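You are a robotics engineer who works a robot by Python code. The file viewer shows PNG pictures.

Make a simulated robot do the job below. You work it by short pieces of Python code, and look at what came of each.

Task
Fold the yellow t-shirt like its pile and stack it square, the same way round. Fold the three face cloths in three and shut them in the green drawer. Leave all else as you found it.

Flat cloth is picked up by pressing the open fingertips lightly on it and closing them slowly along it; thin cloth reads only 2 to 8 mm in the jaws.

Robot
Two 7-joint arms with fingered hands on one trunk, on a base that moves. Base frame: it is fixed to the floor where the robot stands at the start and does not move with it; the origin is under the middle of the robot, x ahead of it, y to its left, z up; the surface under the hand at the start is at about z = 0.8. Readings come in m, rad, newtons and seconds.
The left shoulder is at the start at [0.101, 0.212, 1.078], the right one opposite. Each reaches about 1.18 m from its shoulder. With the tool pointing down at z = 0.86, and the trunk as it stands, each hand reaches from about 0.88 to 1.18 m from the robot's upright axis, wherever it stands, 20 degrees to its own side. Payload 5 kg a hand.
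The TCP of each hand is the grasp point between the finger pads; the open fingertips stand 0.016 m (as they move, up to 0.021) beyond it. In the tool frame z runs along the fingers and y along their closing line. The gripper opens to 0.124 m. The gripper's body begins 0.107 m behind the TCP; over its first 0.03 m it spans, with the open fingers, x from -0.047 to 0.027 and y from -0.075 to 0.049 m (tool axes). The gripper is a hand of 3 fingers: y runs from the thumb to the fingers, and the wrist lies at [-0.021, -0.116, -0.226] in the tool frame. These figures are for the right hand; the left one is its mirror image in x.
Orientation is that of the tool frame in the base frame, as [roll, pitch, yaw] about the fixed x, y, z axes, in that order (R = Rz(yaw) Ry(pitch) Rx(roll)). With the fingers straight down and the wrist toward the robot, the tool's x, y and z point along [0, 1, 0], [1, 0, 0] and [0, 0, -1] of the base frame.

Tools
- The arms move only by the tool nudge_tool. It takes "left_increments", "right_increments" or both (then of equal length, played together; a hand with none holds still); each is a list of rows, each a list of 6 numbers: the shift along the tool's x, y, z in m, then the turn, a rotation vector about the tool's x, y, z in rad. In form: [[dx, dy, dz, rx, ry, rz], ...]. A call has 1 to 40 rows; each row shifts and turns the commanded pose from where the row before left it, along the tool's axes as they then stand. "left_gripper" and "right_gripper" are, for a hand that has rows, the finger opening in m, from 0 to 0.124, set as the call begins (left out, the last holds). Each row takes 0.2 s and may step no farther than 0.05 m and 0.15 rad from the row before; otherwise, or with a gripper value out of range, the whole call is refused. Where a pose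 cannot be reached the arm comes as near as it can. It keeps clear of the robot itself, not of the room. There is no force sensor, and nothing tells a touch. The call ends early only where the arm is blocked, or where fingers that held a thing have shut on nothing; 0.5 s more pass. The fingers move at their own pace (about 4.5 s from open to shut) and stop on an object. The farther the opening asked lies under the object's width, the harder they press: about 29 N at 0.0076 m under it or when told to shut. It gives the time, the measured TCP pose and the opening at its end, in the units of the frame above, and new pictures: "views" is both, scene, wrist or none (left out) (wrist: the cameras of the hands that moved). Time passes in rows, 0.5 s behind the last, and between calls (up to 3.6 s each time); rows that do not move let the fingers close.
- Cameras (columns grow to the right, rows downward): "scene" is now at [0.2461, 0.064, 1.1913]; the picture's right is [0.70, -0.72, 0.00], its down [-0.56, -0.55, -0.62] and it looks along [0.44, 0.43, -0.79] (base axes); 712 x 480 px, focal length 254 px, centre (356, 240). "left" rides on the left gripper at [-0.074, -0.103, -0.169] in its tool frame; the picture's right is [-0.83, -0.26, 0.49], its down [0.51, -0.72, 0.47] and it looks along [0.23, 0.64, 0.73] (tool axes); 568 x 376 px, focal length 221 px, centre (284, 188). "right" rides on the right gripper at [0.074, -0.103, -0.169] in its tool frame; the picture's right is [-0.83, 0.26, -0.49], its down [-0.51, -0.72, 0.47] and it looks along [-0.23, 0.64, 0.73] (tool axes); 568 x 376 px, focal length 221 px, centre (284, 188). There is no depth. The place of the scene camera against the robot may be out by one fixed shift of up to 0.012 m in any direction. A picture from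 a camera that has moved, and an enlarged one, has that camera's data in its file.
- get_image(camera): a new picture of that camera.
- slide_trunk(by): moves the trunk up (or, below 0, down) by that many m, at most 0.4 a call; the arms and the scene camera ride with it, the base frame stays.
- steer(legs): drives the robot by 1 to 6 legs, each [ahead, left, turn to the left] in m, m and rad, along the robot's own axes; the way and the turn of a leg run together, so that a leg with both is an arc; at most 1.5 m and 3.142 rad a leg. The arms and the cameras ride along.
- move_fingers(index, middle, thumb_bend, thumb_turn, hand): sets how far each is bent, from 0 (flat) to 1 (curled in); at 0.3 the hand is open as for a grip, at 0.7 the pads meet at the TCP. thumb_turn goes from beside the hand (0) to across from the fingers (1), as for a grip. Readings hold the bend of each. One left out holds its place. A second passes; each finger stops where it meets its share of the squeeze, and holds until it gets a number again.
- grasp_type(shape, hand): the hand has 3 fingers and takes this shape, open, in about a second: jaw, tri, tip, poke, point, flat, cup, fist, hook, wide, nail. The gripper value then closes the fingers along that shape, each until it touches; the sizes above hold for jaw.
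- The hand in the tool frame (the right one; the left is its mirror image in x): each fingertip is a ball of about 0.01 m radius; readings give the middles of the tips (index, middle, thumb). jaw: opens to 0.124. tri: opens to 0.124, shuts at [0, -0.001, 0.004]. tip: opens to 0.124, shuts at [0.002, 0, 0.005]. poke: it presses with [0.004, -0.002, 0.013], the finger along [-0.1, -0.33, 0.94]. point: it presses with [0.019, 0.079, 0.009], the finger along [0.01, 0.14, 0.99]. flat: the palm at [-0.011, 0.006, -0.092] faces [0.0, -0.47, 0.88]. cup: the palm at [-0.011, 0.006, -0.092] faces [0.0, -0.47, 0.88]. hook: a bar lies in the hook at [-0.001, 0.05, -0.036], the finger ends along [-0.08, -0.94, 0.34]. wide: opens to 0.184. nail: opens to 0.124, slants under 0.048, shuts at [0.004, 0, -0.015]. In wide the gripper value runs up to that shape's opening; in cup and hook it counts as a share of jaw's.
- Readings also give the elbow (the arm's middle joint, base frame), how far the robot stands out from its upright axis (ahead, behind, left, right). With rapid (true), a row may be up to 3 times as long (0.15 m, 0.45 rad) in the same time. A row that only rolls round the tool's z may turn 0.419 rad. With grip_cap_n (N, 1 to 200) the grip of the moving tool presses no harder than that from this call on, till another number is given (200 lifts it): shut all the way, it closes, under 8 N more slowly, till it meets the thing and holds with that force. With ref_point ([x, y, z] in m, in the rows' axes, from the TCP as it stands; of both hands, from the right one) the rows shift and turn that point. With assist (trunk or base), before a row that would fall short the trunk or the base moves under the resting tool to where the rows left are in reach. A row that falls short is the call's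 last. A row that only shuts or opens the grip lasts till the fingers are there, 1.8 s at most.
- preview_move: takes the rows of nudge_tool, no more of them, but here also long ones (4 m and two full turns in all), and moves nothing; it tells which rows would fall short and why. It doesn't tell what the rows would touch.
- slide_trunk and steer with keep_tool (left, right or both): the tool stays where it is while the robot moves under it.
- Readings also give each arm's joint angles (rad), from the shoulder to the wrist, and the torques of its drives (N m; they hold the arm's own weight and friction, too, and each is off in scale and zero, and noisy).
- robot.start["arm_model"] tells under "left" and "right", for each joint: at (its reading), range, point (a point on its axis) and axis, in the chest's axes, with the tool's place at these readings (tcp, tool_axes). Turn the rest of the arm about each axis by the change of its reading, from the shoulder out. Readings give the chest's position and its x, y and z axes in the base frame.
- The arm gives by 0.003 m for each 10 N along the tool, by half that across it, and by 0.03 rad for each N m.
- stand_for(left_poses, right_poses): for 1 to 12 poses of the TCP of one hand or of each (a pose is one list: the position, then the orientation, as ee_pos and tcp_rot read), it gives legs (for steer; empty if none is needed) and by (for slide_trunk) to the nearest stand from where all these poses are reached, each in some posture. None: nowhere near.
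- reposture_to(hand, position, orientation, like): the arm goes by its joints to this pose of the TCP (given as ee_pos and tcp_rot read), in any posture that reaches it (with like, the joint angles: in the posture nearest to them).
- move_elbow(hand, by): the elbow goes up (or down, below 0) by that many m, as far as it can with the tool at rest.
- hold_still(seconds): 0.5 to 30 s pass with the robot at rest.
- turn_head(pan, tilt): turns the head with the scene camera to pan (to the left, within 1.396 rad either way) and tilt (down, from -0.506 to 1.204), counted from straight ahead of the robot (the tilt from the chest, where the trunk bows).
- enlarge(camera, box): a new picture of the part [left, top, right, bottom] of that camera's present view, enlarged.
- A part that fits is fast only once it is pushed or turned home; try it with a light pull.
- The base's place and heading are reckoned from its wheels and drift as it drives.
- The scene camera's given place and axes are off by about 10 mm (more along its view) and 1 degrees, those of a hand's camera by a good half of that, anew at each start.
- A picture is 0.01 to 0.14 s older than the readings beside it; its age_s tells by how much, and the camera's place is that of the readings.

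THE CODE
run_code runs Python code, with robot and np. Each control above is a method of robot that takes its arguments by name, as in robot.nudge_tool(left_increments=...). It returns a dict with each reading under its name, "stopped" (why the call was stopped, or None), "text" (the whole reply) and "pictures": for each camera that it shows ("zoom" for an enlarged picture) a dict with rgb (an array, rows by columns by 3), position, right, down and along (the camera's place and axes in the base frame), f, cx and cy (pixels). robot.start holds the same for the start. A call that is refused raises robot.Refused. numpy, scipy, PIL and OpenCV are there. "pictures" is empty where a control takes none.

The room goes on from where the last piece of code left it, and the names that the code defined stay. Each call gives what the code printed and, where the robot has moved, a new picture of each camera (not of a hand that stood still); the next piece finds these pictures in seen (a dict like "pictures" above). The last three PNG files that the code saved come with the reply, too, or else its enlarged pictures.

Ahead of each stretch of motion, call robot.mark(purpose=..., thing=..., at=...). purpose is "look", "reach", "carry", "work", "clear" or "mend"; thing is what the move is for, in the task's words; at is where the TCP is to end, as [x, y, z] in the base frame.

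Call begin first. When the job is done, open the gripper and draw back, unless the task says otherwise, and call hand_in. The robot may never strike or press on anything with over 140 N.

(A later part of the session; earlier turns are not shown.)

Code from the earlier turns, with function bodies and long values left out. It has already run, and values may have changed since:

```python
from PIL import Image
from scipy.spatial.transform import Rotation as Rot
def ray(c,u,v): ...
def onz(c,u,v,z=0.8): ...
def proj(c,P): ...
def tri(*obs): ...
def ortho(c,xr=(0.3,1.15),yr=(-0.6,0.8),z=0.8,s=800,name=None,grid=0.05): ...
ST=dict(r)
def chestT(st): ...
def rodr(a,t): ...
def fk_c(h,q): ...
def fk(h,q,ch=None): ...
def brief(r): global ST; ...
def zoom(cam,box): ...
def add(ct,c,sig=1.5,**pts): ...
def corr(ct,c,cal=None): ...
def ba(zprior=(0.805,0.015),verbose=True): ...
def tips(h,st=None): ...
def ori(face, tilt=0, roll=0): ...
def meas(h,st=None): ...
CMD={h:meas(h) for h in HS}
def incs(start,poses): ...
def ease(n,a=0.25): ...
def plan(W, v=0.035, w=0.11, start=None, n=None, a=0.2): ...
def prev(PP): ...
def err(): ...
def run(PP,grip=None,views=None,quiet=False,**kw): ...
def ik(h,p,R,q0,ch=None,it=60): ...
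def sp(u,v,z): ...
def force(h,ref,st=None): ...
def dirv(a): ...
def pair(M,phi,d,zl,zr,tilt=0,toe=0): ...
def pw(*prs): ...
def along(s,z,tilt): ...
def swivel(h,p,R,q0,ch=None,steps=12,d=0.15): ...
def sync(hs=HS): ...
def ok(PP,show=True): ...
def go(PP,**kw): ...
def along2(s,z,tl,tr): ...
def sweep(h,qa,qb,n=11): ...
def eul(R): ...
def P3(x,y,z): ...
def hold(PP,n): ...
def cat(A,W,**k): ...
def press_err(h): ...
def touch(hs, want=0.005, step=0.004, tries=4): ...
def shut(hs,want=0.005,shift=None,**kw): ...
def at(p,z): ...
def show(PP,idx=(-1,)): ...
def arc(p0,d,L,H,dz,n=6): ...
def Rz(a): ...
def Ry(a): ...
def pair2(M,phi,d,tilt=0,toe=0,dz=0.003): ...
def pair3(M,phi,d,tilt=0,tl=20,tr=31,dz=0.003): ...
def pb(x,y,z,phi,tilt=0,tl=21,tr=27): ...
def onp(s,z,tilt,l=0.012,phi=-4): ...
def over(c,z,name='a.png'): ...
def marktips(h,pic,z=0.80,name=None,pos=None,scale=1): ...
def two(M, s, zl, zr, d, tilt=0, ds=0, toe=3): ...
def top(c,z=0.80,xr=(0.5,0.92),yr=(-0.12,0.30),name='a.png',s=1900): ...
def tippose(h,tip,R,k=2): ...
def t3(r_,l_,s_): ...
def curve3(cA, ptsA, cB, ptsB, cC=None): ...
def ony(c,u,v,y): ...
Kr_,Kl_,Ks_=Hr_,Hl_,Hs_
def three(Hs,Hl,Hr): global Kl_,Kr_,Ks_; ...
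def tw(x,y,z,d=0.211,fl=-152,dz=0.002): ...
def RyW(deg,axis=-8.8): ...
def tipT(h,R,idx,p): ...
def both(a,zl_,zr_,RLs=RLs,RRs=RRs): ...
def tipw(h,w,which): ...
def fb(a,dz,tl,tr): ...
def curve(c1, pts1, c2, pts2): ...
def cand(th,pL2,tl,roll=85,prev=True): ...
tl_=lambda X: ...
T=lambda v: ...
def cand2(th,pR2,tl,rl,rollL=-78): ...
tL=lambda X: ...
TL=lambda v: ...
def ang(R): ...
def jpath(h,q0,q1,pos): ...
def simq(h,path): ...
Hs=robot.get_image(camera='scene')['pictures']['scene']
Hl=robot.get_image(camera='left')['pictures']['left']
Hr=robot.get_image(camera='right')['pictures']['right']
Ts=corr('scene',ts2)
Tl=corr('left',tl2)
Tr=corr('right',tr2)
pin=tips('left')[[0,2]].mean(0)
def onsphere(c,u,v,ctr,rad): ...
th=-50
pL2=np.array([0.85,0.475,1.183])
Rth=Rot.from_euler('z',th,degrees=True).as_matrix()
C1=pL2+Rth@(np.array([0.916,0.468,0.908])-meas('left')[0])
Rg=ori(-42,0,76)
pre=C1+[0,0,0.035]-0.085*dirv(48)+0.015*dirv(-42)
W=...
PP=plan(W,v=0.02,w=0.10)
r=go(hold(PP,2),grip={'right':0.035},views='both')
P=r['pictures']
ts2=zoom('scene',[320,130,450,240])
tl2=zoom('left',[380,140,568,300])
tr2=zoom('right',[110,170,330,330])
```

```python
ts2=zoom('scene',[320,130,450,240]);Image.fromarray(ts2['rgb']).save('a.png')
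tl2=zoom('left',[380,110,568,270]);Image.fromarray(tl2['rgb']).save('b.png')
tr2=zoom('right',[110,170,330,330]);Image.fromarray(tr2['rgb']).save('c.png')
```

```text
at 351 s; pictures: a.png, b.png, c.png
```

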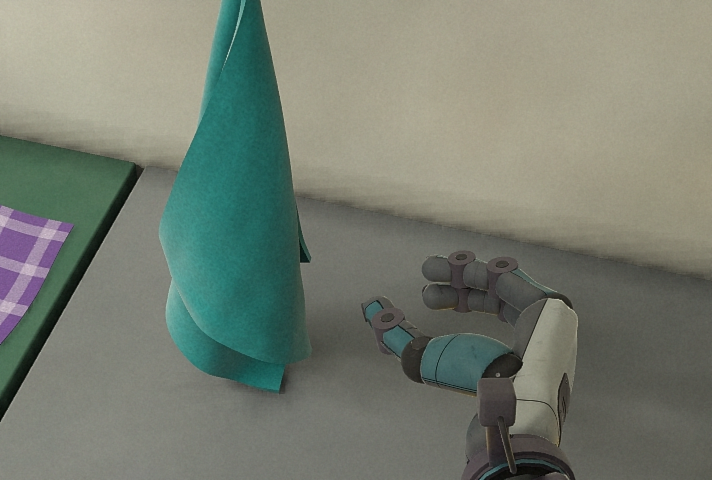

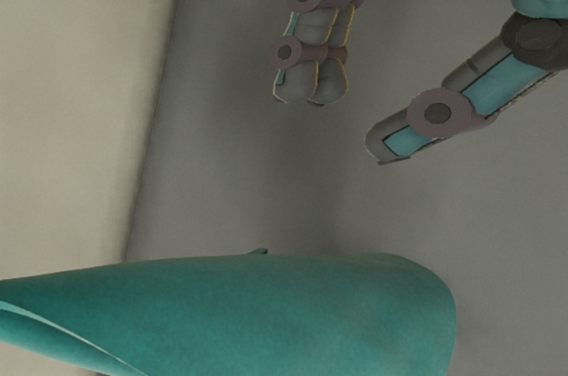

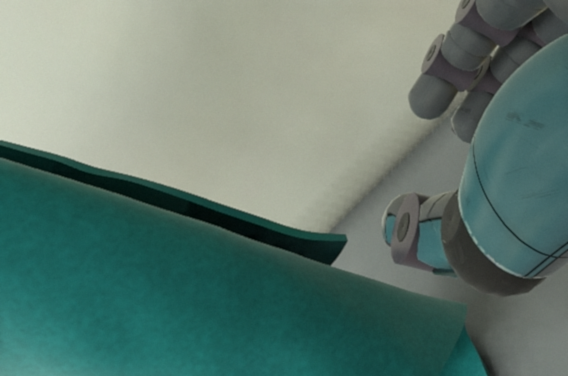

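```python
Ts=corr('scene',ts2);Tl=corr('left',tl2);Tr=corr('right',tr2);pR,RRm=meas('right')
for n,o in[('S+R',[(Ts,310,262),(Tr,346,237)]),('S+L',[(Ts,310,262),(Tl,265,249)]),('L+R',[(Tl,265,249),(Tr,346,237)]),('idx S+L',[(Ts,435,268),(Tl,293,85)]),('thumb S+L',[(Ts,376,309),(Tl,383,142)]),('idx S+R',[(Ts,435,268),(Tr,430,98)]),('D S+R',[(Ts,280,392),(Tr,487,385)])]:
    X,e=tri(*o);print(n,X.round(4),e,tl_(X))
print(ST['right_fingertips'])
print('edge R+S');[print(x,tl_(x[0])) for x in curve(Tr,[(320,234),(280,228),(240,214)],Ts,[(310,262),(305,243),(300,220),(295,195)])]
print('bulge R+S');[print(x,tl_(x[0])) for x in curve(Tr,[(465,305),(400,288),(330,265),(250,240),(150,205)],Ts,[(311,358),(305,310),(300,250),(293,190),(285,130),(275,70)])]
print('bulge L+S');[print(x,tl_(x[0])) for x in curve(Tl,[(400,256),(330,255),(260,253),(180,257)],Ts,[(311,358),(305,310),(300,250),(293,190),(285,130),(275,70)])]
```

```text
S+R [0.8722 0.4228 0.9195] [0.0003, 0.0003] [-0.004  -0.0173  0.0959]
S+L [0.8843 0.4227 0.9092] [0.0016, 0.0016] [-0.0122 -0.0083  0.1062]
L+R [0.8777 0.4234 0.9182] [0.0022, 0.0022] [-0.0043 -0.0136  0.1003]
idx S+L [0.8549 0.3285 0.9476] [0.0021, 0.0021] [0.0029 0.0332 0.0099]
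thumb S+L [0.8143 0.3646 0.938 ] [0.0027, 0.0027] [-0.006  -0.0212  0.0119]
idx S+R [0.8399 0.331  0.9584] [0.0005, 0.0005] [ 0.0115  0.0205 -0.0007]
D S+R [0.8371 0.4356 0.8075] [0.0012, 0.0012] [-0.1157 -0.053   0.1095]
[[0.0082, 0.0271, 0.0053], [-0.0161, 0.0274, 0.0054], [-0.0004, -0.0276, 0.0038]]
edge R+S
(array([0.8671, 0.4256, 0.9353]), 0.0, array([307., 250.])) [ 0.011  -0.0228  0.0908]
(array([0.8596, 0.4287, 0.9577]), 0.0, array([303., 232.])) [ 0.0321 -0.0302  0.0827]
(array([0.8616, 0.4337, 0.9767]), 0.0, array([298., 209.])) [ 0.0518 -0.0319  0.0829]
bulge R+S
(array([0.8649, 0.4169, 0.8343]), 0.0002, array([310., 347.])) [-0.0889 -0.0195  0.1076]
(array([0.8553, 0.4221, 0.885 ]), 0.0001, array([305., 310.])) [-0.0403 -0.0297  0.0928]
(array([0.8496, 0.4263, 0.9298]), 0.0002, array([302., 271.])) [ 0.0031 -0.0363  0.0812]
(array([0.843 , 0.4303, 0.9723]), 0.0001, array([298., 231.])) [ 0.044  -0.0435  0.0695]
(array([0.8418, 0.4365, 1.0153]), 0.0, array([292., 182.])) [ 0.0867 -0.0481  0.0627]
bulge L+S
(array([0.8363, 0.4137, 0.8617]), 0.0, array([310., 350.])) [-0.0674 -0.0384  0.0801]
(array([0.8288, 0.4239, 0.949 ]), 0.0, array([302., 271.])) [ 0.018  -0.05    0.0613]
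(array([0.8187, 0.4317, 1.0229]), 0.0, array([294., 195.])) [ 0.0896 -0.062   0.0424]
(array([0.8212, 0.44  , 1.0701]), 0.0, array([285., 130.])) [ 0.1373 -0.0653  0.0385]
at 351 s; pictures: none, as the robot has not moved
```

```python
th0=np.array([-0.0004,-0.0276,0.0038]);pRef,RRef=meas('right')
Wt=lambda v:pRef+RRef@np.array(v)
Rg=ori(-20,0,76);Rm=ori(-28,0,76)
PP=plan({'right':[(Wt([0.008,-0.012,0.042])-Rm@th0,Rm),(Wt([0.012,-0.021,0.072])-Rg@th0,Rg)]},v=0.018);show(PP)
r=go(PP,views='both')
ts2=zoom('scene',[335,160,425,230]);Image.fromarray(ts2['rgb']).save('a.png')
tl2=zoom('left',[380,130,540,260]);Image.fromarray(tl2['rgb']).save('b.png')
tr2=zoom('right',[170,180,340,320]);Image.fromarray(tr2['rgb']).save('c.png')
```

```text
right 5 [ 0.74  0.42 -0.81  1.54  0.13 -0.29  1.95] 0.0 elb [ 0.35 -0.04  0.98] wr [0.7  0.23 0.98]
t 353.0 stopped None
left [0.8492, 0.475, 1.1822] [3.0, -0.597, 0.843] w 0.0 q [1.925, 0.833, -1.712, 1.958, 0.775, -0.99, 0.436] elb [0.448, 0.8791, 1.396]
right [0.8809, 0.397, 0.9421] [-3.142, -1.325, 1.221] w 0.0355 q [0.737, 0.415, -0.803, 1.539, 0.145, -0.295, 1.927] elb [0.344, -0.044, 0.9769]
chest [0.083, 0.337, 1.3594] [0.9754, -0.0002, -0.2205] base [0.0796, 0.3342, 0.001] trunk [-0.537, 0.026]
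left err mm [-0.8  0.  -0.8] deg [ 0.1 -0.2  0.2] tq [55.59, -0.97, 11.57, -3.8, -1.4, 1.12, -0.36] tips [[-0.0098, 0.0058, 0.0061], [0.0149, -0.0038, 0.0012], [0.0012, -0.0086, 0.0031]]
right err mm [-0.2 -1.3 -0. ] deg [-0.1  0.  -0.1] tq [36.0, 2.64, 11.95, 14.88, -0.12, 1.52, -0.08] tips [[0.0082, 0.0271, 0.0053], [-0.0161, 0.0274, 0.0054], [-0.0004, -0.0276, 0.0038]]
at 354 s; pictures: scene, right, a.png, b.png, c.png
```

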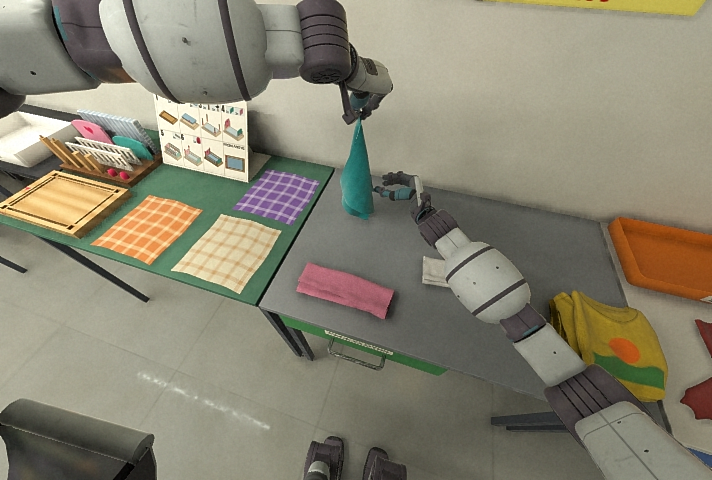

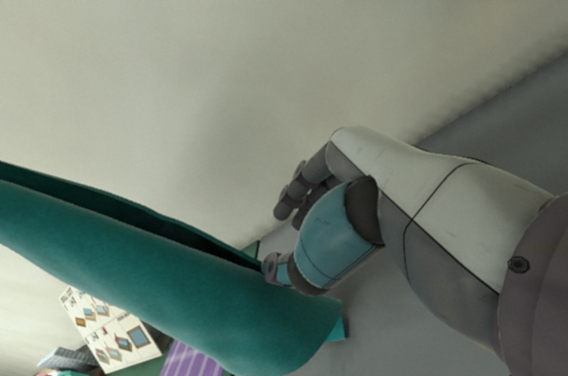

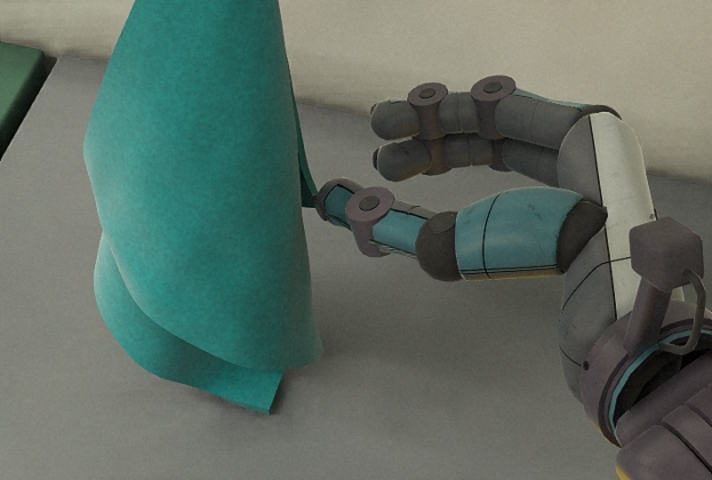

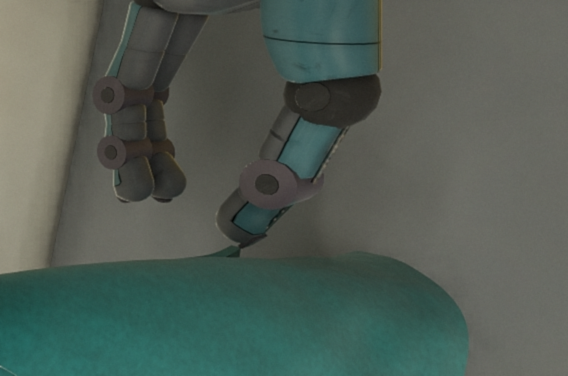

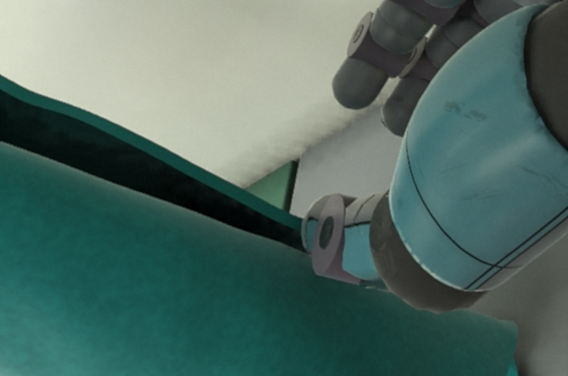

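```python
Ts=corr('scene',ts2);Tl=corr('left',tl2);Tr=corr('right',tr2);pR,RRm=meas('right')
for n,o in[('S+L',[(Ts,317,206),(Tl,240,247)]),('thumb S+L',[(Ts,335,197),(Tl,236,222)])]:
    X,e=tri(*o);print(n,X.round(4),e,tl_(X))
print('edge R+S');[print(x,tl_(x[0])) for x in curve(Tr,[(300,220),(250,197),(200,170)],Ts,[(317,206),(310,180),(302,145),(296,110),(290,70)])]
p0,R0_=CMD['right']
PP=plan({'right':[(T([0.001,-0.005,0.016]),R0_),(T([0.002,-0.007,0.042]),R0_)]},v=0.012)
r=go(PP,views='both')
ts2=zoom('scene',[335,160,425,230]);Image.fromarray(ts2['rgb']).save('a.png')
tl2=zoom('left',[380,130,540,260]);Image.fromarray(tl2['rgb']).save('b.png')
tr2=zoom('right',[170,180,340,320]);Image.fromarray(tr2['rgb']).save('c.png')
```

```text
S+L [0.8686 0.4218 0.923 ] [0.0012, 0.0012] [-0.0139 -0.02    0.0231]
thumb S+L [0.8637 0.4119 0.9354] [0.0024, 0.0024] [-0.0045 -0.0212  0.0095]
edge R+S
(array([0.8635, 0.4272, 0.9446]), 0.0001, array([309., 176.])) [ 0.0079 -0.0267  0.0211]
(array([0.8651, 0.4323, 0.9638]), 0.0, array([301., 140.])) [ 0.0278 -0.0269  0.0216]
(array([0.8676, 0.4366, 0.9827]), 0.0, array([295., 103.])) [ 0.0473 -0.0261  0.0218]
t 355.0 stopped None
left [0.8493, 0.4751, 1.1819] [3.0, -0.596, 0.842] w 0.0 q [1.927, 0.834, -1.712, 1.958, 0.775, -0.991, 0.435] elb [0.448, 0.879, 1.3951]
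right [0.8888, 0.4384, 0.934] [-3.142, -1.325, 1.221] w 0.0355 q [0.747, 0.332, -0.806, 1.48, 0.084, -0.302, 1.936] elb [0.354, -0.006, 0.9681]
chest [0.0835, 0.337, 1.3591] [0.9751, -0.0001, -0.2218] base [0.0796, 0.3342, 0.001] trunk [-0.537, 0.026]
left err mm [-0.7  0.1 -1.1] deg [ 0.  -0.2  0.2] tq [56.88, -0.63, 11.81, -3.37, -1.43, 0.97, -0.32] tips [[-0.0098, 0.0058, 0.0061], [0.0149, -0.0038, 0.0012], [0.0012, -0.0086, 0.0031]]
right err mm [ 0.2 -1.   0.1] deg [-0.1  0.  -0.1] tq [35.91, -0.69, 9.1, 15.12, -0.37, 1.74, -0.16] tips [[0.0082, 0.0271, 0.0053], [-0.0161, 0.0274, 0.0054], [-0.0004, -0.0276, 0.0038]]
at 356 s; pictures: scene, right, a.png, b.png, c.png
```

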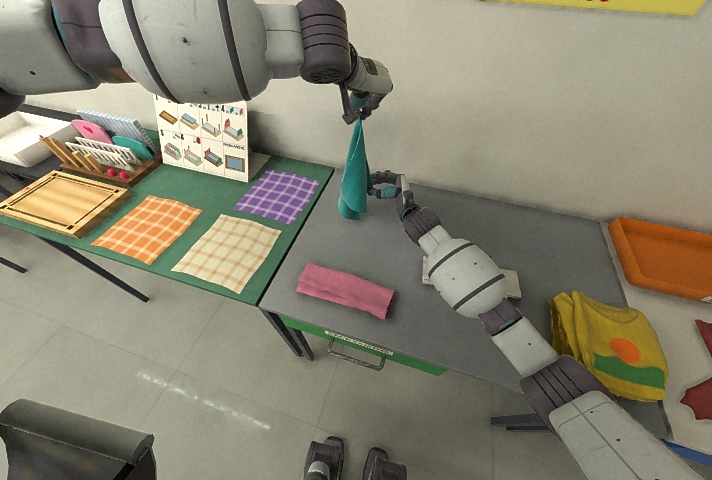

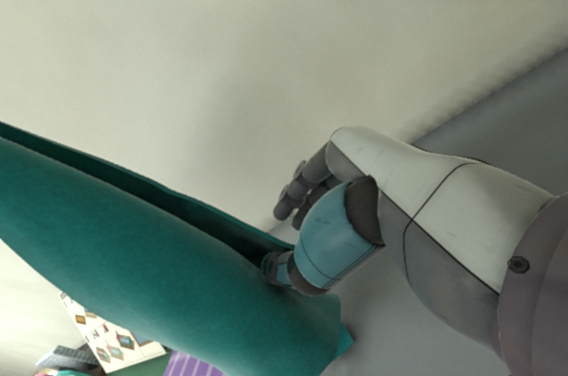

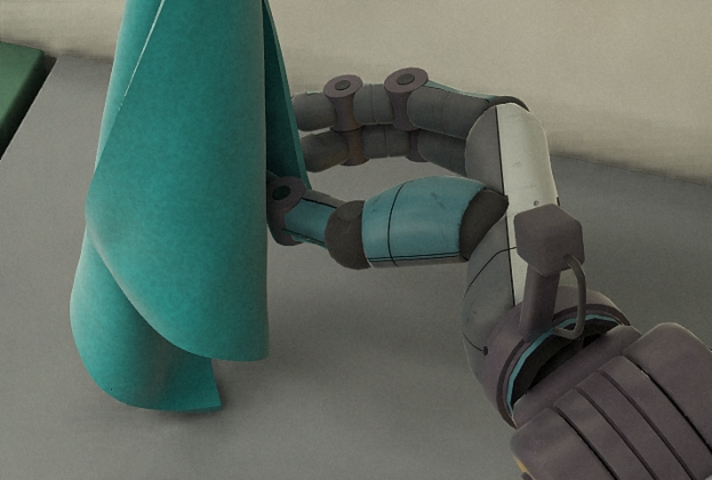

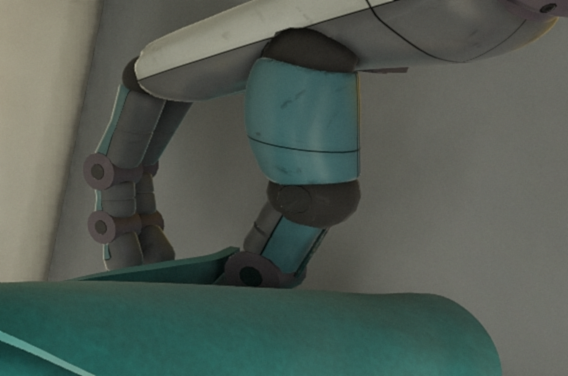

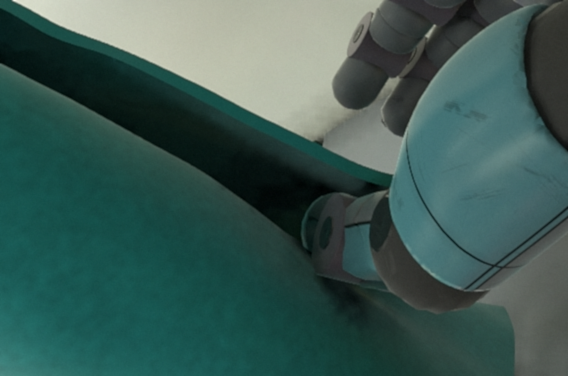

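```python
p0,R0_=CMD['right']
PP=hold(plan({'right':[(T([0.002,-0.006,0.0]),R0_)]},n=4,a=0.05),4)
r=go(PP,grip={'right':0})
W={'left':[((0.86,0.50,1.18),ori(-55,9,30)),((0.878,0.53,1.15),ori(-72,11,24)),((0.888,0.542,1.115),ori(-85,12,18))],
   'right':[((0.885,0.385,0.99),ori(-16,3,56)),((0.875,0.325,1.06),ori(-10,6,27)),((0.865,0.302,1.122),ori(-6,8,0))]}
PP=plan(W,v=0.028,w=0.11)
print(len(PP['left']),np.round([np.linalg.norm(a[0]-b[0]) for a,b in zip(PP['left'],PP['right'])],3));show(PP)
robot.mark(purpose='work',thing='teal face cloth',at=[0.876,0.42,1.118])
r=go(hold(PP,1),views='both')
P=r['pictures'];three(P['scene'],P['left'],P['right'])
```

```text
t 358.1 stopped None
left [0.8494, 0.4751, 1.1822] [3.0, -0.596, 0.842] w 0.0 q [1.927, 0.834, -1.712, 1.958, 0.775, -0.991, 0.435] elb [0.448, 0.879, 1.3951]
right [0.883, 0.4406, 0.9364] [-3.142, -1.325, 1.221] w 0.0 q [0.735, 0.33, -0.799, 1.499, 0.079, -0.316, 1.934] elb [0.3501, -0.0051, 0.9649]
chest [0.0835, 0.337, 1.3591] [0.9751, -0.0001, -0.2217] base [0.0796, 0.3342, 0.001] trunk [-0.537, 0.026]
left err mm [-0.6  0.1 -0.8] deg [ 0.  -0.2  0.2] tq [56.13, -1.75, 11.63, -3.86, -1.51, 1.04, -0.34] tips [[-0.0098, 0.0058, 0.0061], [0.0149, -0.0038, 0.0012], [0.0012, -0.0086, 0.0031]]
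right err mm [-0.1 -1.3  0.5] deg [-0.1  0.  -0.1] tq [36.55, 0.97, 11.01, 14.46, -0.23, 1.57, -0.02] tips [[0.0092, 0.0054, 0.0065], [-0.0159, 0.004, 0.0056], [-0.0006, -0.0138, 0.0049]]
16 [0.249 0.244 0.236 0.228 0.223 0.22  0.219 0.22  0.222 0.224 0.227 0.231
 0.235 0.239 0.241 0.241]
left 15 [ 1.71  0.87 -1.54  1.41  2.22 -0.89 -1.36] 0.0 elb [0.44 0.89 1.33] wr [0.83 0.7  1.31]
right 15 [ 1.54  0.55 -1.3   1.77  0.64 -1.5   1.24] 0.0 elb [ 0.52 -0.09  1.26] wr [0.72 0.3  1.33]
t 362.1 stopped None
left [0.8873, 0.5423, 1.1137] [2.932, -0.314, 0.09] w 0.0 q [1.719, 0.878, -1.555, 1.415, 2.222, -0.88, -1.36] elb [0.4349, 0.894, 1.3298]
right [0.8644, 0.302, 1.1223] [2.999, -0.002, 1.468] w 0.0 q [1.532, 0.546, -1.285, 1.777, 0.628, -1.503, 1.236] elb [0.518, -0.0941, 1.254]
chest [0.0838, 0.3369, 1.359] [0.975, -0.0001, -0.2222] base [0.0796, 0.3342, 0.001] trunk [-0.537, 0.026]
left err mm [-0.7  0.3 -1.3] deg [-0.   0.   0.2] tq [61.62, 4.74, 11.39, -1.06, 1.5, 1.11, -0.29] tips [[-0.0098, 0.0058, 0.0061], [0.0149, -0.0038, 0.0012], [0.0012, -0.0086, 0.0031]]
right err mm [-0.6  0.   0.3] deg [ 0.1 -0.2  0.1] tq [46.05, 2.68, 18.74, 2.75, -1.1, 0.33, 0.06] tips [[0.008, 0.0047, 0.0059], [-0.0171, 0.0025, 0.0044], [0.0, -0.0118, 0.0037]]
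at 362 s; pictures: scene, right, left, a.png, b.png, c.png
```

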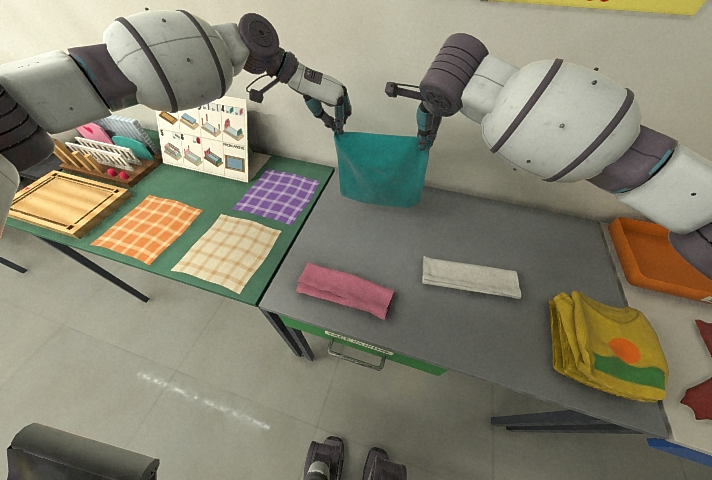

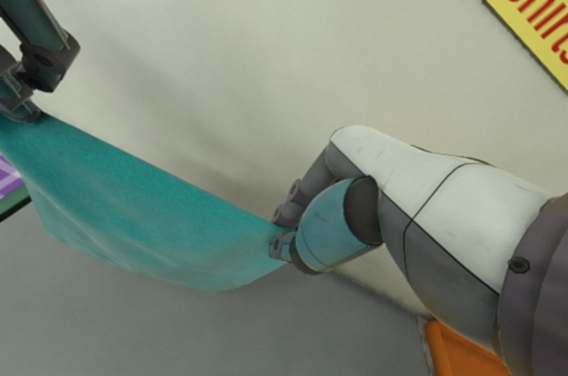

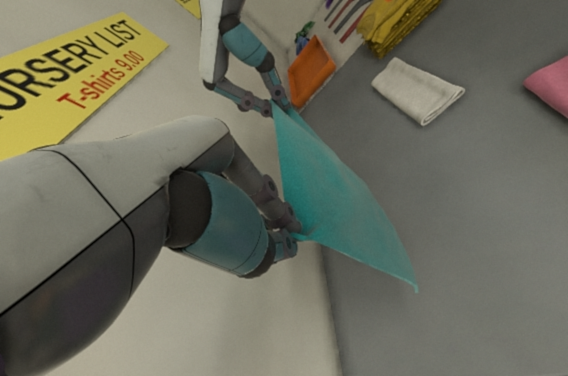

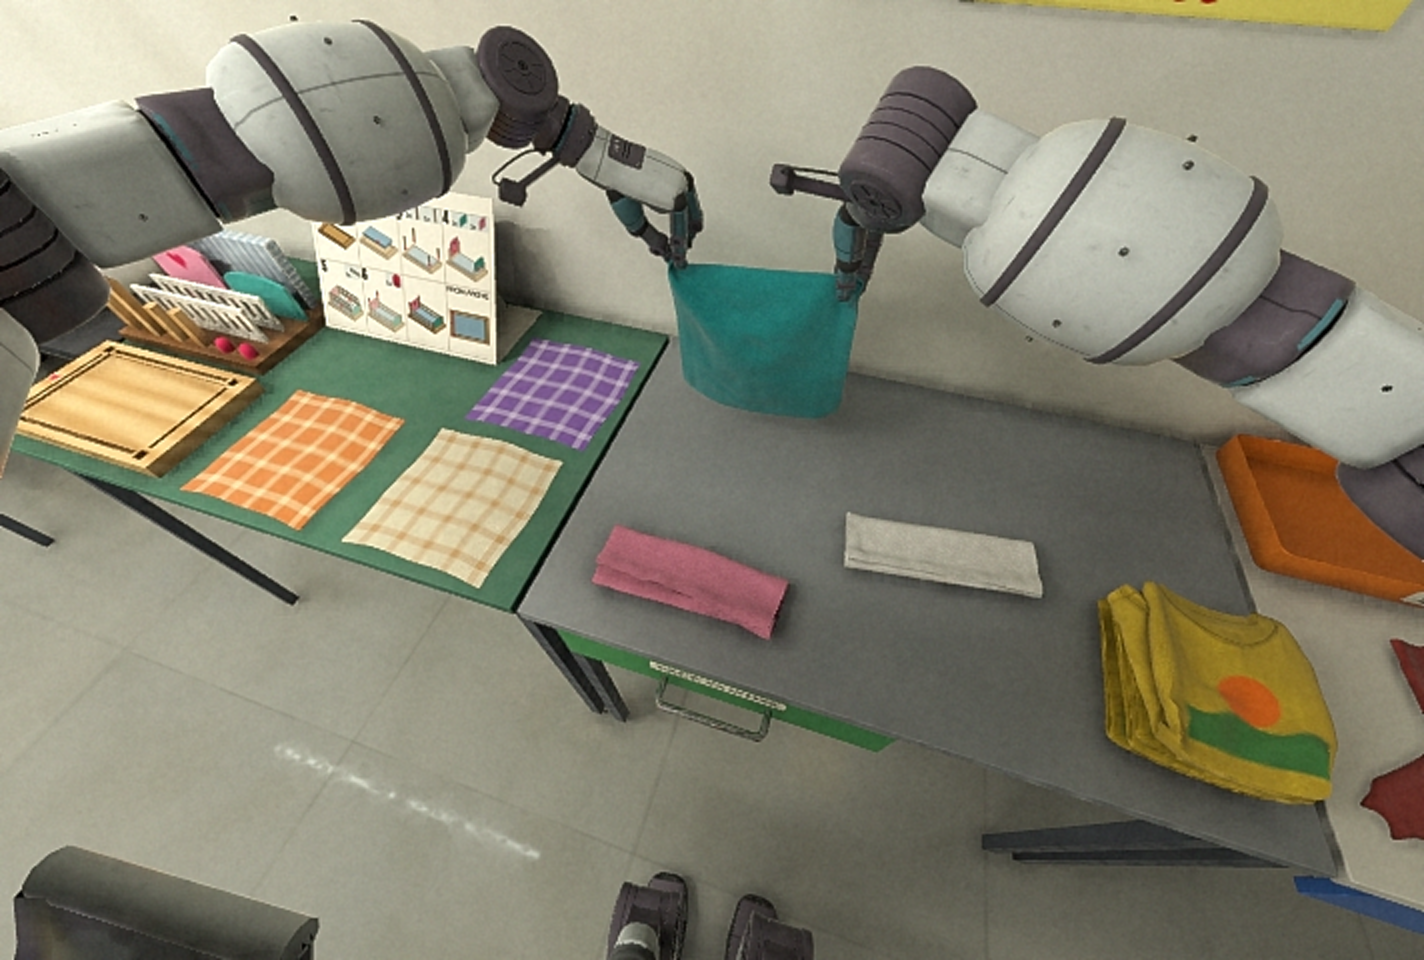

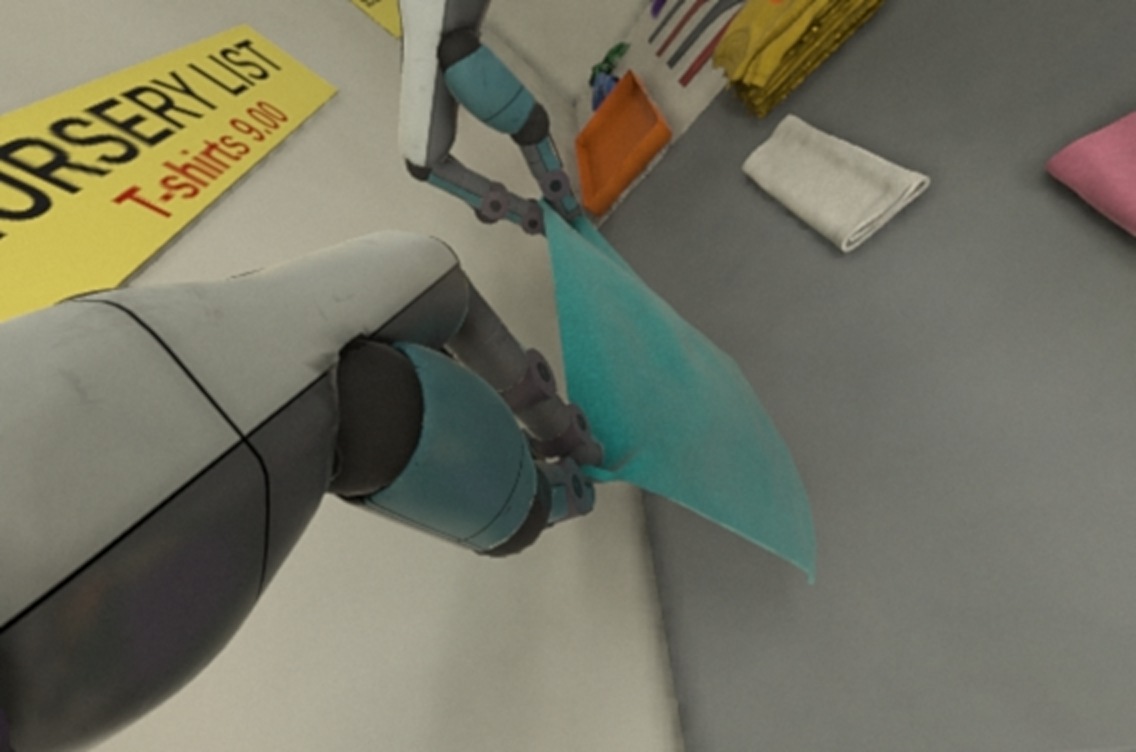

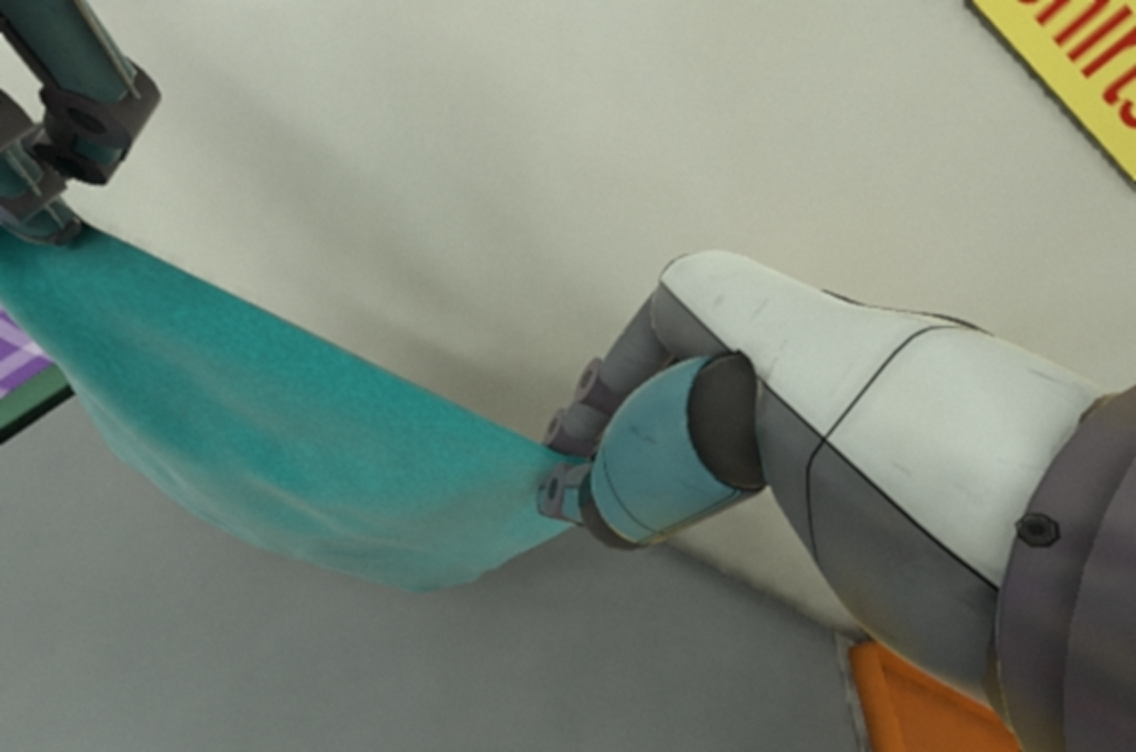

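```python
fP=dirv(-5.5);lP=dirv(84.5)
def pr2(x,z,tl,RLx,yc=0.428,s=0.245):
    c=np.array([x,yc-(x-0.876)*0.096,0]);return ((at(c+s/2*lP,z),RLx),(at(c-s/2*lP,z+0.009),ori(-6,tl)))
PP=plan(pw(pr2(0.868,1.07,8,ori(-85,12,18),0.423),pr2(0.81,1.005,8,ori(-85,12,18),0.42),pr2(0.74,0.94,4,ori(-85,12,15),0.42),pr2(0.675,0.90,0,ori(-85,12,10),0.42)),v=0.026)
print(len(PP['left']));show(PP)
r=go(PP,views='both')
P=r['pictures'];three(P['scene'],P['left'],P['right'])
```

```text
15
left 14 [ 1.44  1.11 -1.67  1.78  2.18 -0.62 -1.42] 0.0 elb [0.33 0.96 1.27] wr [0.66 0.72 1.1 ]
right 14 [ 1.23  0.62 -1.45  2.08  0.42 -1.57  1.52] 0.0 elb [ 0.45 -0.12  1.14] wr [0.55 0.31 1.13]
t 368.2 stopped None
left [0.6857, 0.5609, 0.8997] [2.929, -0.179, 0.086] w 0.0 q [1.419, 1.117, -1.644, 1.78, 2.173, -0.62, -1.421] elb [0.3269, 0.963, 1.2619]
right [0.663, 0.3163, 0.9097] [3.138, 0.003, 1.466] w 0.0 q [1.232, 0.623, -1.456, 2.087, 0.419, -1.574, 1.522] elb [0.451, -0.1249, 1.1388]
chest [0.0839, 0.3371, 1.3585] [0.9747, -0.0002, -0.2236] base [0.0796, 0.3342, 0.001] trunk [-0.537, 0.026]
left err mm [-1.  -0.3 -0.3] deg [-0.2 -0.3 -0.1] tq [45.24, 15.71, 10.35, 1.91, 1.24, 0.64, -0.37] tips [[-0.0098, 0.0058, 0.0061], [0.0149, -0.0038, 0.0012], [0.0012, -0.0086, 0.0031]]
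right err mm [-0.3 -1.1  0.7] deg [-0.2 -0.2 -0. ] tq [33.47, 4.55, 16.0, 8.13, -1.09, -0.27, 0.06] tips [[0.008, 0.0047, 0.0059], [-0.0171, 0.0025, 0.0044], [0.0, -0.0118, 0.0037]]
at 368 s; pictures: scene, right, left, a.png, b.png, c.png
```

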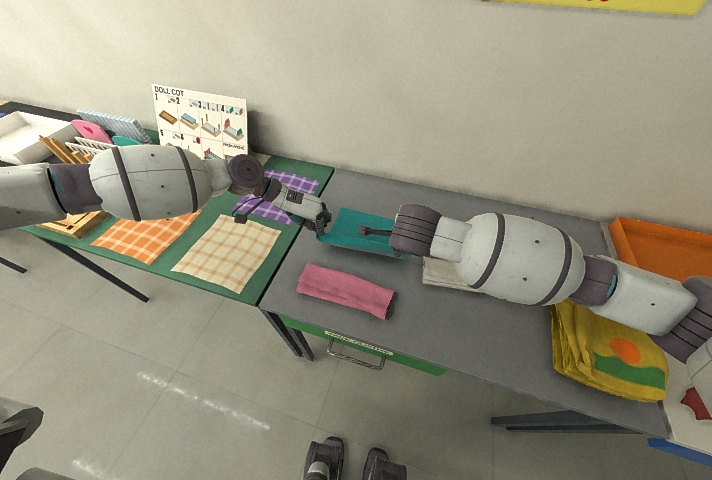

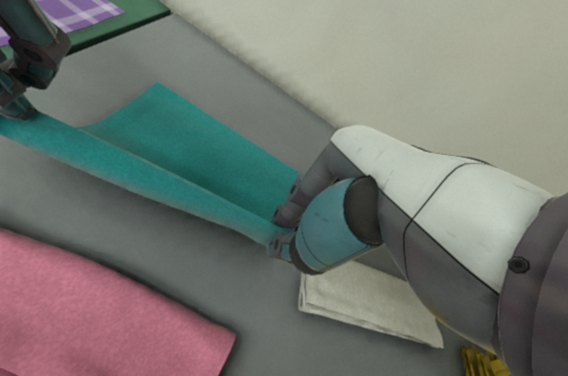

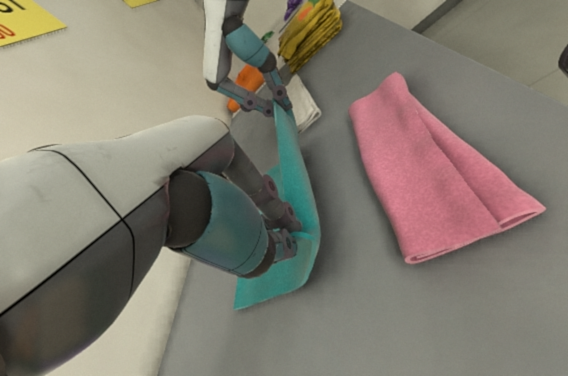

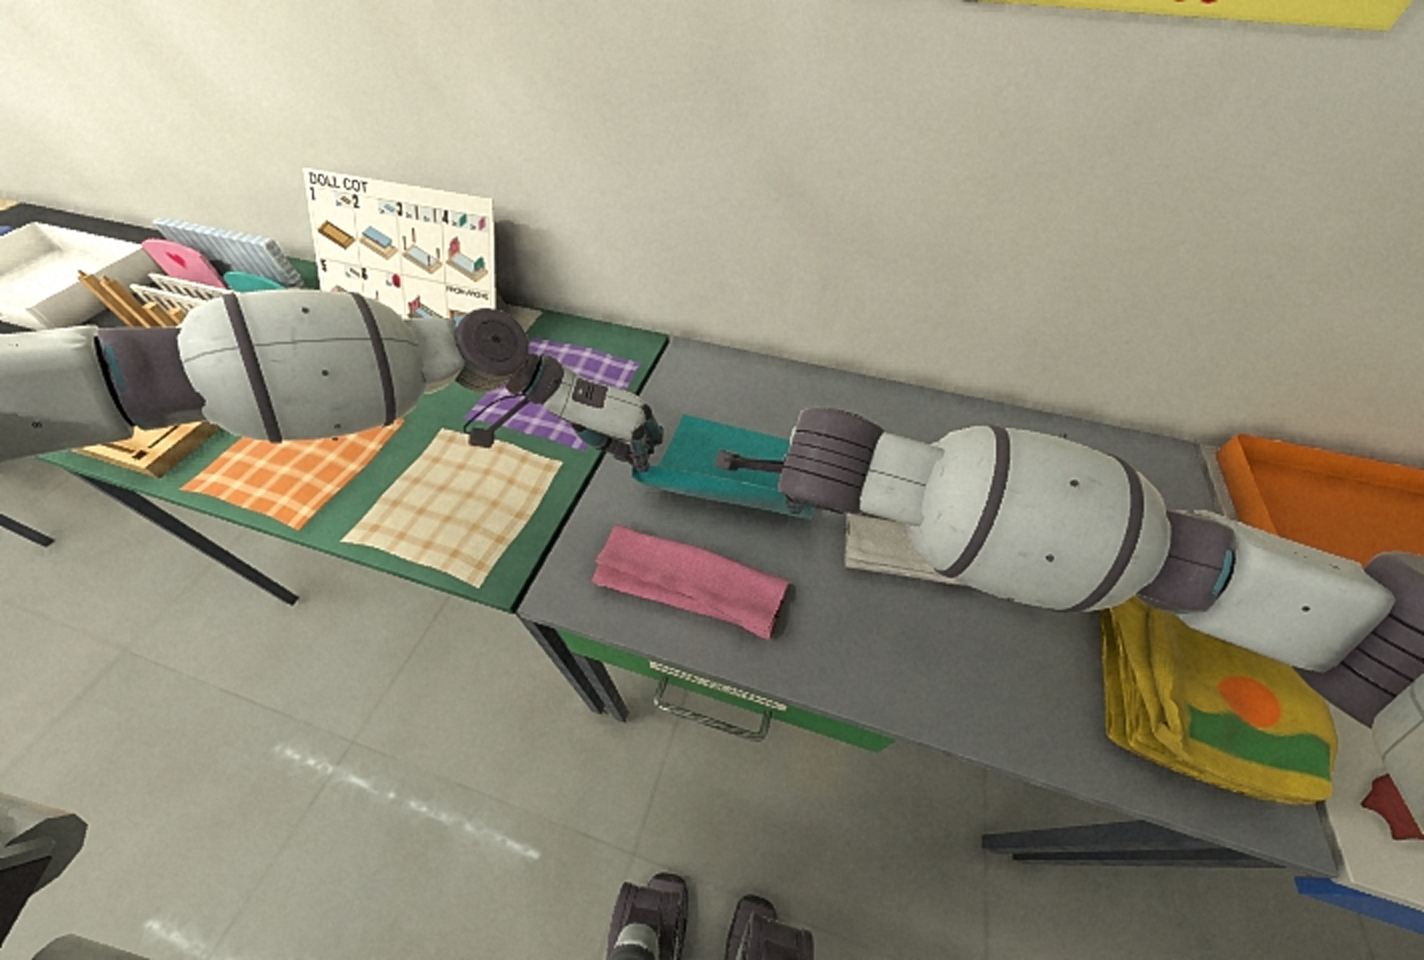

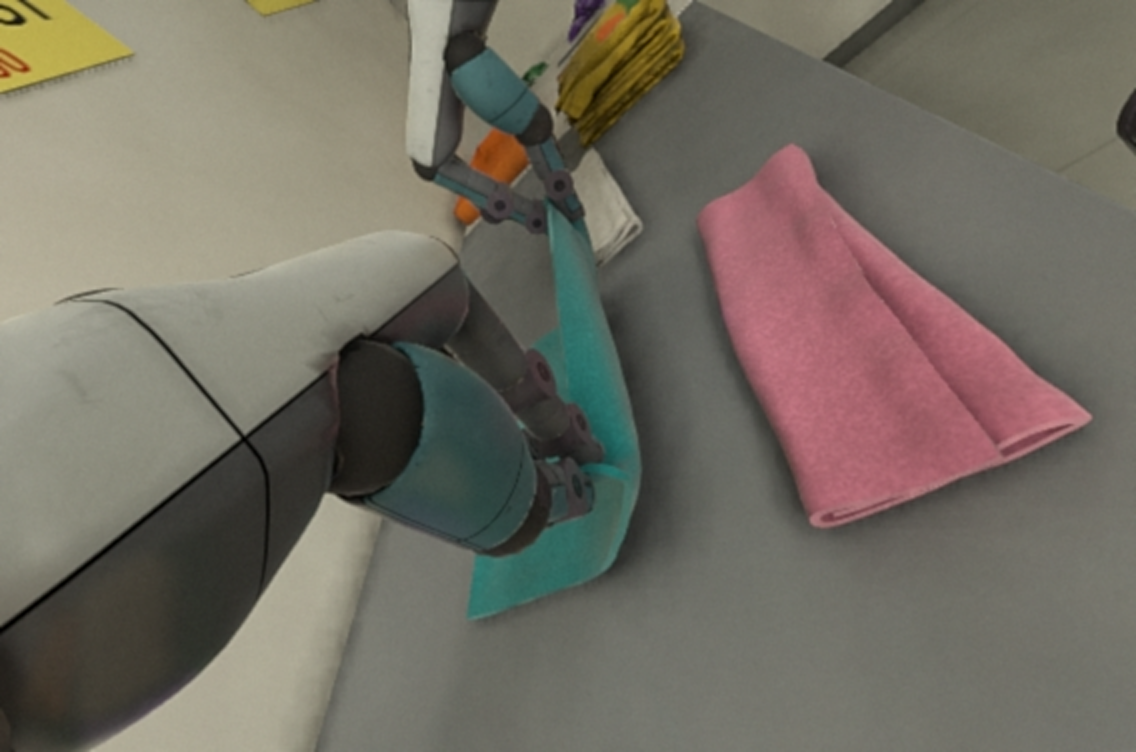

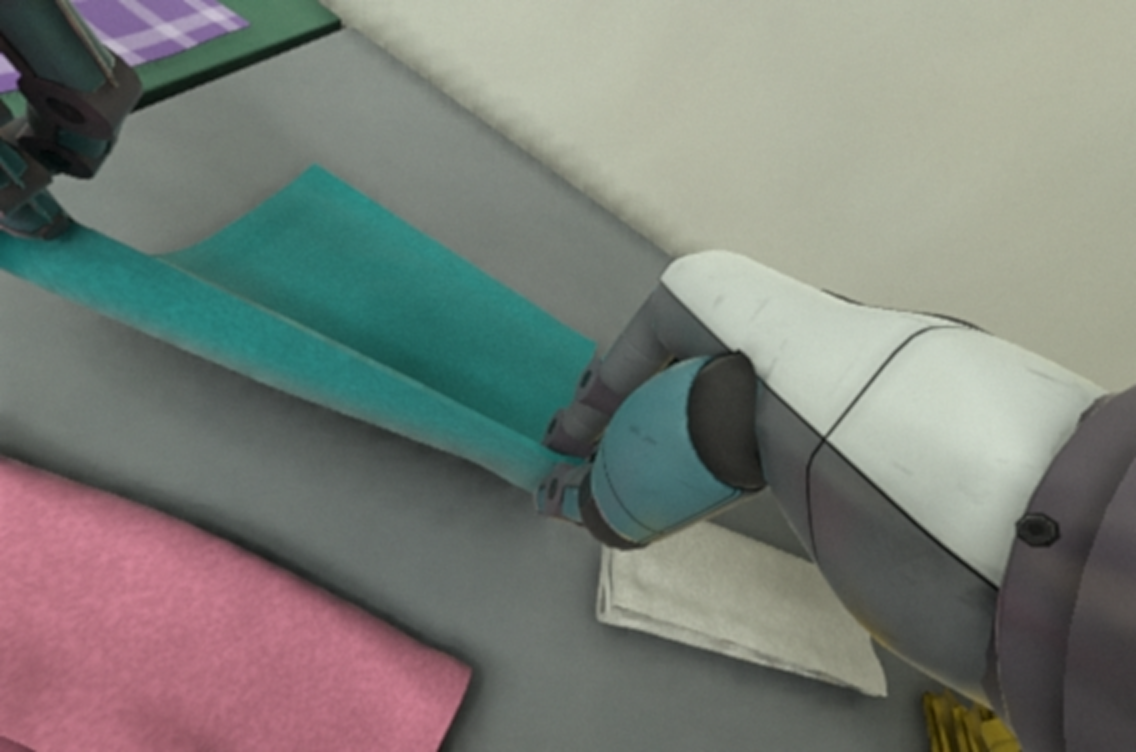

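```python
print('FL',t3((316,164),(469,618),(686,415)),onz(Ks_,343,207.5,0.799),onz(Kl_,469/2,618/2,0.797),onz(Kr_,158,82,0.802))
print('F edge',onz(Kr_,597/2,344/2,0.802),onz(Ks_,793/2,437/2,0.799),onz(Kl_,554/2,329/2,0.798))
print('left side',onz(Kl_,560/2,592/2,0.798),onz(Kl_,600/2,577/2,0.80),onz(Kr_,230/2,229/2,0.802),onz(Ks_,668/2,447/2,0.80))
z2=zoom('scene',[305,195,425,275]);Image.fromarray(z2['rgb']).save('a.png')
z1=zoom('left',[230,80,350,320]);Image.fromarray(z1['rgb']).save('b.png')
z3=zoom('right',[220,170,340,280]);Image.fromarray(z3['rgb']).save('c.png')
```

```text
FL (array([0.8812, 0.5367, 0.7996]), [0.0013, 0.0042, 0.0029]) [0.8855837  0.53811178 0.799     ] [0.87792226 0.5360229  0.797     ] [0.88048594 0.53623956 0.802     ]
F edge [0.85171297 0.26104176 0.802     ] [0.87116282 0.33345488 0.799     ] [0.76145696 0.26788023 0.798     ]
left side [0.78146438 0.55054958 0.798     ] [0.74578332 0.55450307 0.8       ] [0.78436868 0.54381995 0.802     ] [0.80043869 0.55110305 0.8       ]
at 368 s; pictures: a.png, b.png, c.png
```

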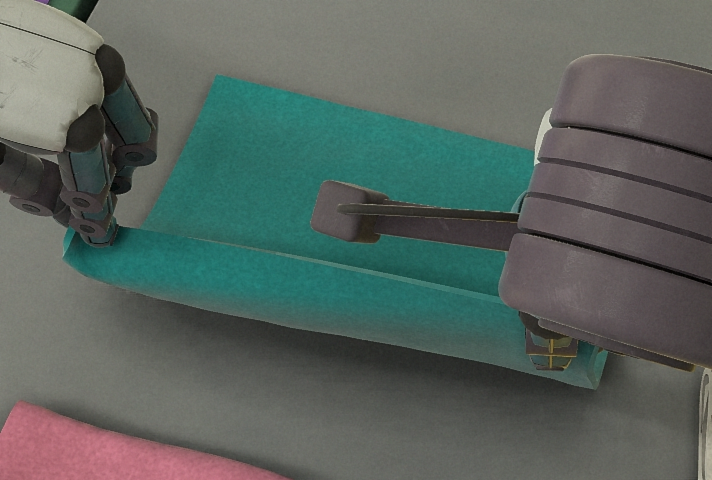

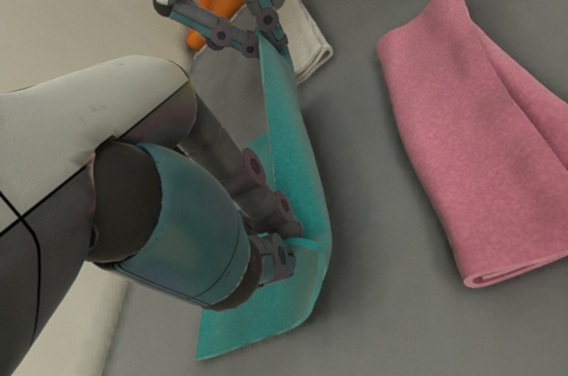

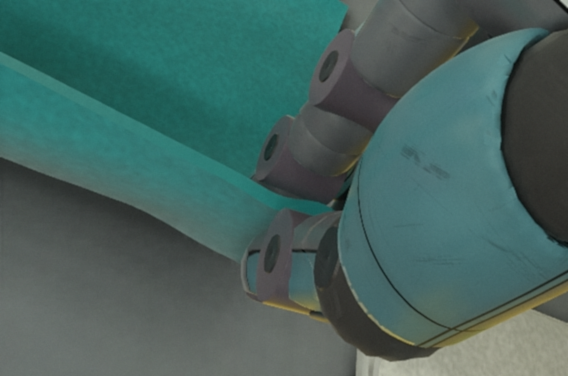

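```python
fP=dirv(-6.3);lP=dirv(83.7)
FLp=np.array([0.881,0.537,0]);FRp=np.array([0.852,0.261,0])
eL=FLp-0.101*fP-0.004*lP;eR=FRp-0.117*fP+0.028*lP
W={'left':[(at(eL-0.066*fP+0.002*lP,0.874),ori(-85,12,3)),(at(eL-0.03*fP,0.856),ori(-85,12,-4)),(at(eL,0.828),ori(-85,12,-10))],
   'right':[(at(eR-0.056*fP+0.003*lP,0.880),ori(-6,-15)),(at(eR-0.026*fP+0.001*lP,0.863),ori(-6,-31)),(at(eR,0.838),ori(-6,-46))]}
PP=plan(W,v=0.018,w=0.10);print(len(PP['left']),np.round([np.linalg.norm(a[0]-b[0]) for a,b in zip(PP['left'],PP['right'])],3));show(PP)
robot.mark(purpose='work',thing='teal face cloth',at=[0.76,0.42,0.833])
r=go(PP,views='both')
P=r['pictures'];three(P['scene'],P['left'],P['right'])
z2=zoom('scene',[305,190,425,270]);Image.fromarray(z2['rgb']).save('a.png')
```

```text
11 [0.245 0.245 0.245 0.245 0.245 0.245 0.245 0.245 0.246 0.246 0.246]
left 10 [ 1.38  0.75 -1.62  1.16  2.4  -1.02 -1.45] 0.0001 elb [0.44 0.85 1.2 ] wr [0.82 0.71 1.02]
right 10 [ 1.28  0.41 -1.32  1.29  1.24 -1.56  0.94] 0.0001 elb [ 0.5  -0.03  1.14] wr [0.82 0.27 1.08]
t 370.8 stopped None
left [0.7796, 0.5443, 0.8268] [2.936, 0.171, 0.089] w 0.0 q [1.393, 0.756, -1.637, 1.166, 2.407, -1.007, -1.452] elb [0.4449, 0.8509, 1.2058]
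right [0.7392, 0.3005, 0.8386] [-2.346, 0.001, 1.464] w 0.0 q [1.276, 0.41, -1.309, 1.29, 1.225, -1.566, 0.941] elb [0.5, -0.033, 1.1371]
chest [0.0837, 0.3369, 1.3585] [0.9747, 0.0, -0.2236] base [0.0795, 0.3342, 0.001] trunk [-0.537, 0.026]
left err mm [-0.6  0.2 -1.2] deg [ 0.2 -0.2  0.1] tq [61.82, 14.98, 8.69, 0.36, 1.61, 0.08, -0.34] tips [[-0.0098, 0.0058, 0.0061], [0.0149, -0.0038, 0.0012], [0.0012, -0.0086, 0.0031]]
right err mm [ 0.4 -1.2  0.6] deg [-0.1 -0.4 -0.1] tq [48.08, 2.17, 14.31, 8.58, -0.02, -0.26, -0.22] tips [[0.008, 0.0047, 0.0059], [-0.0171, 0.0025, 0.0044], [0.0, -0.0118, 0.0037]]
at 371 s; pictures: scene, right, left, b.png, c.png, a.png
```

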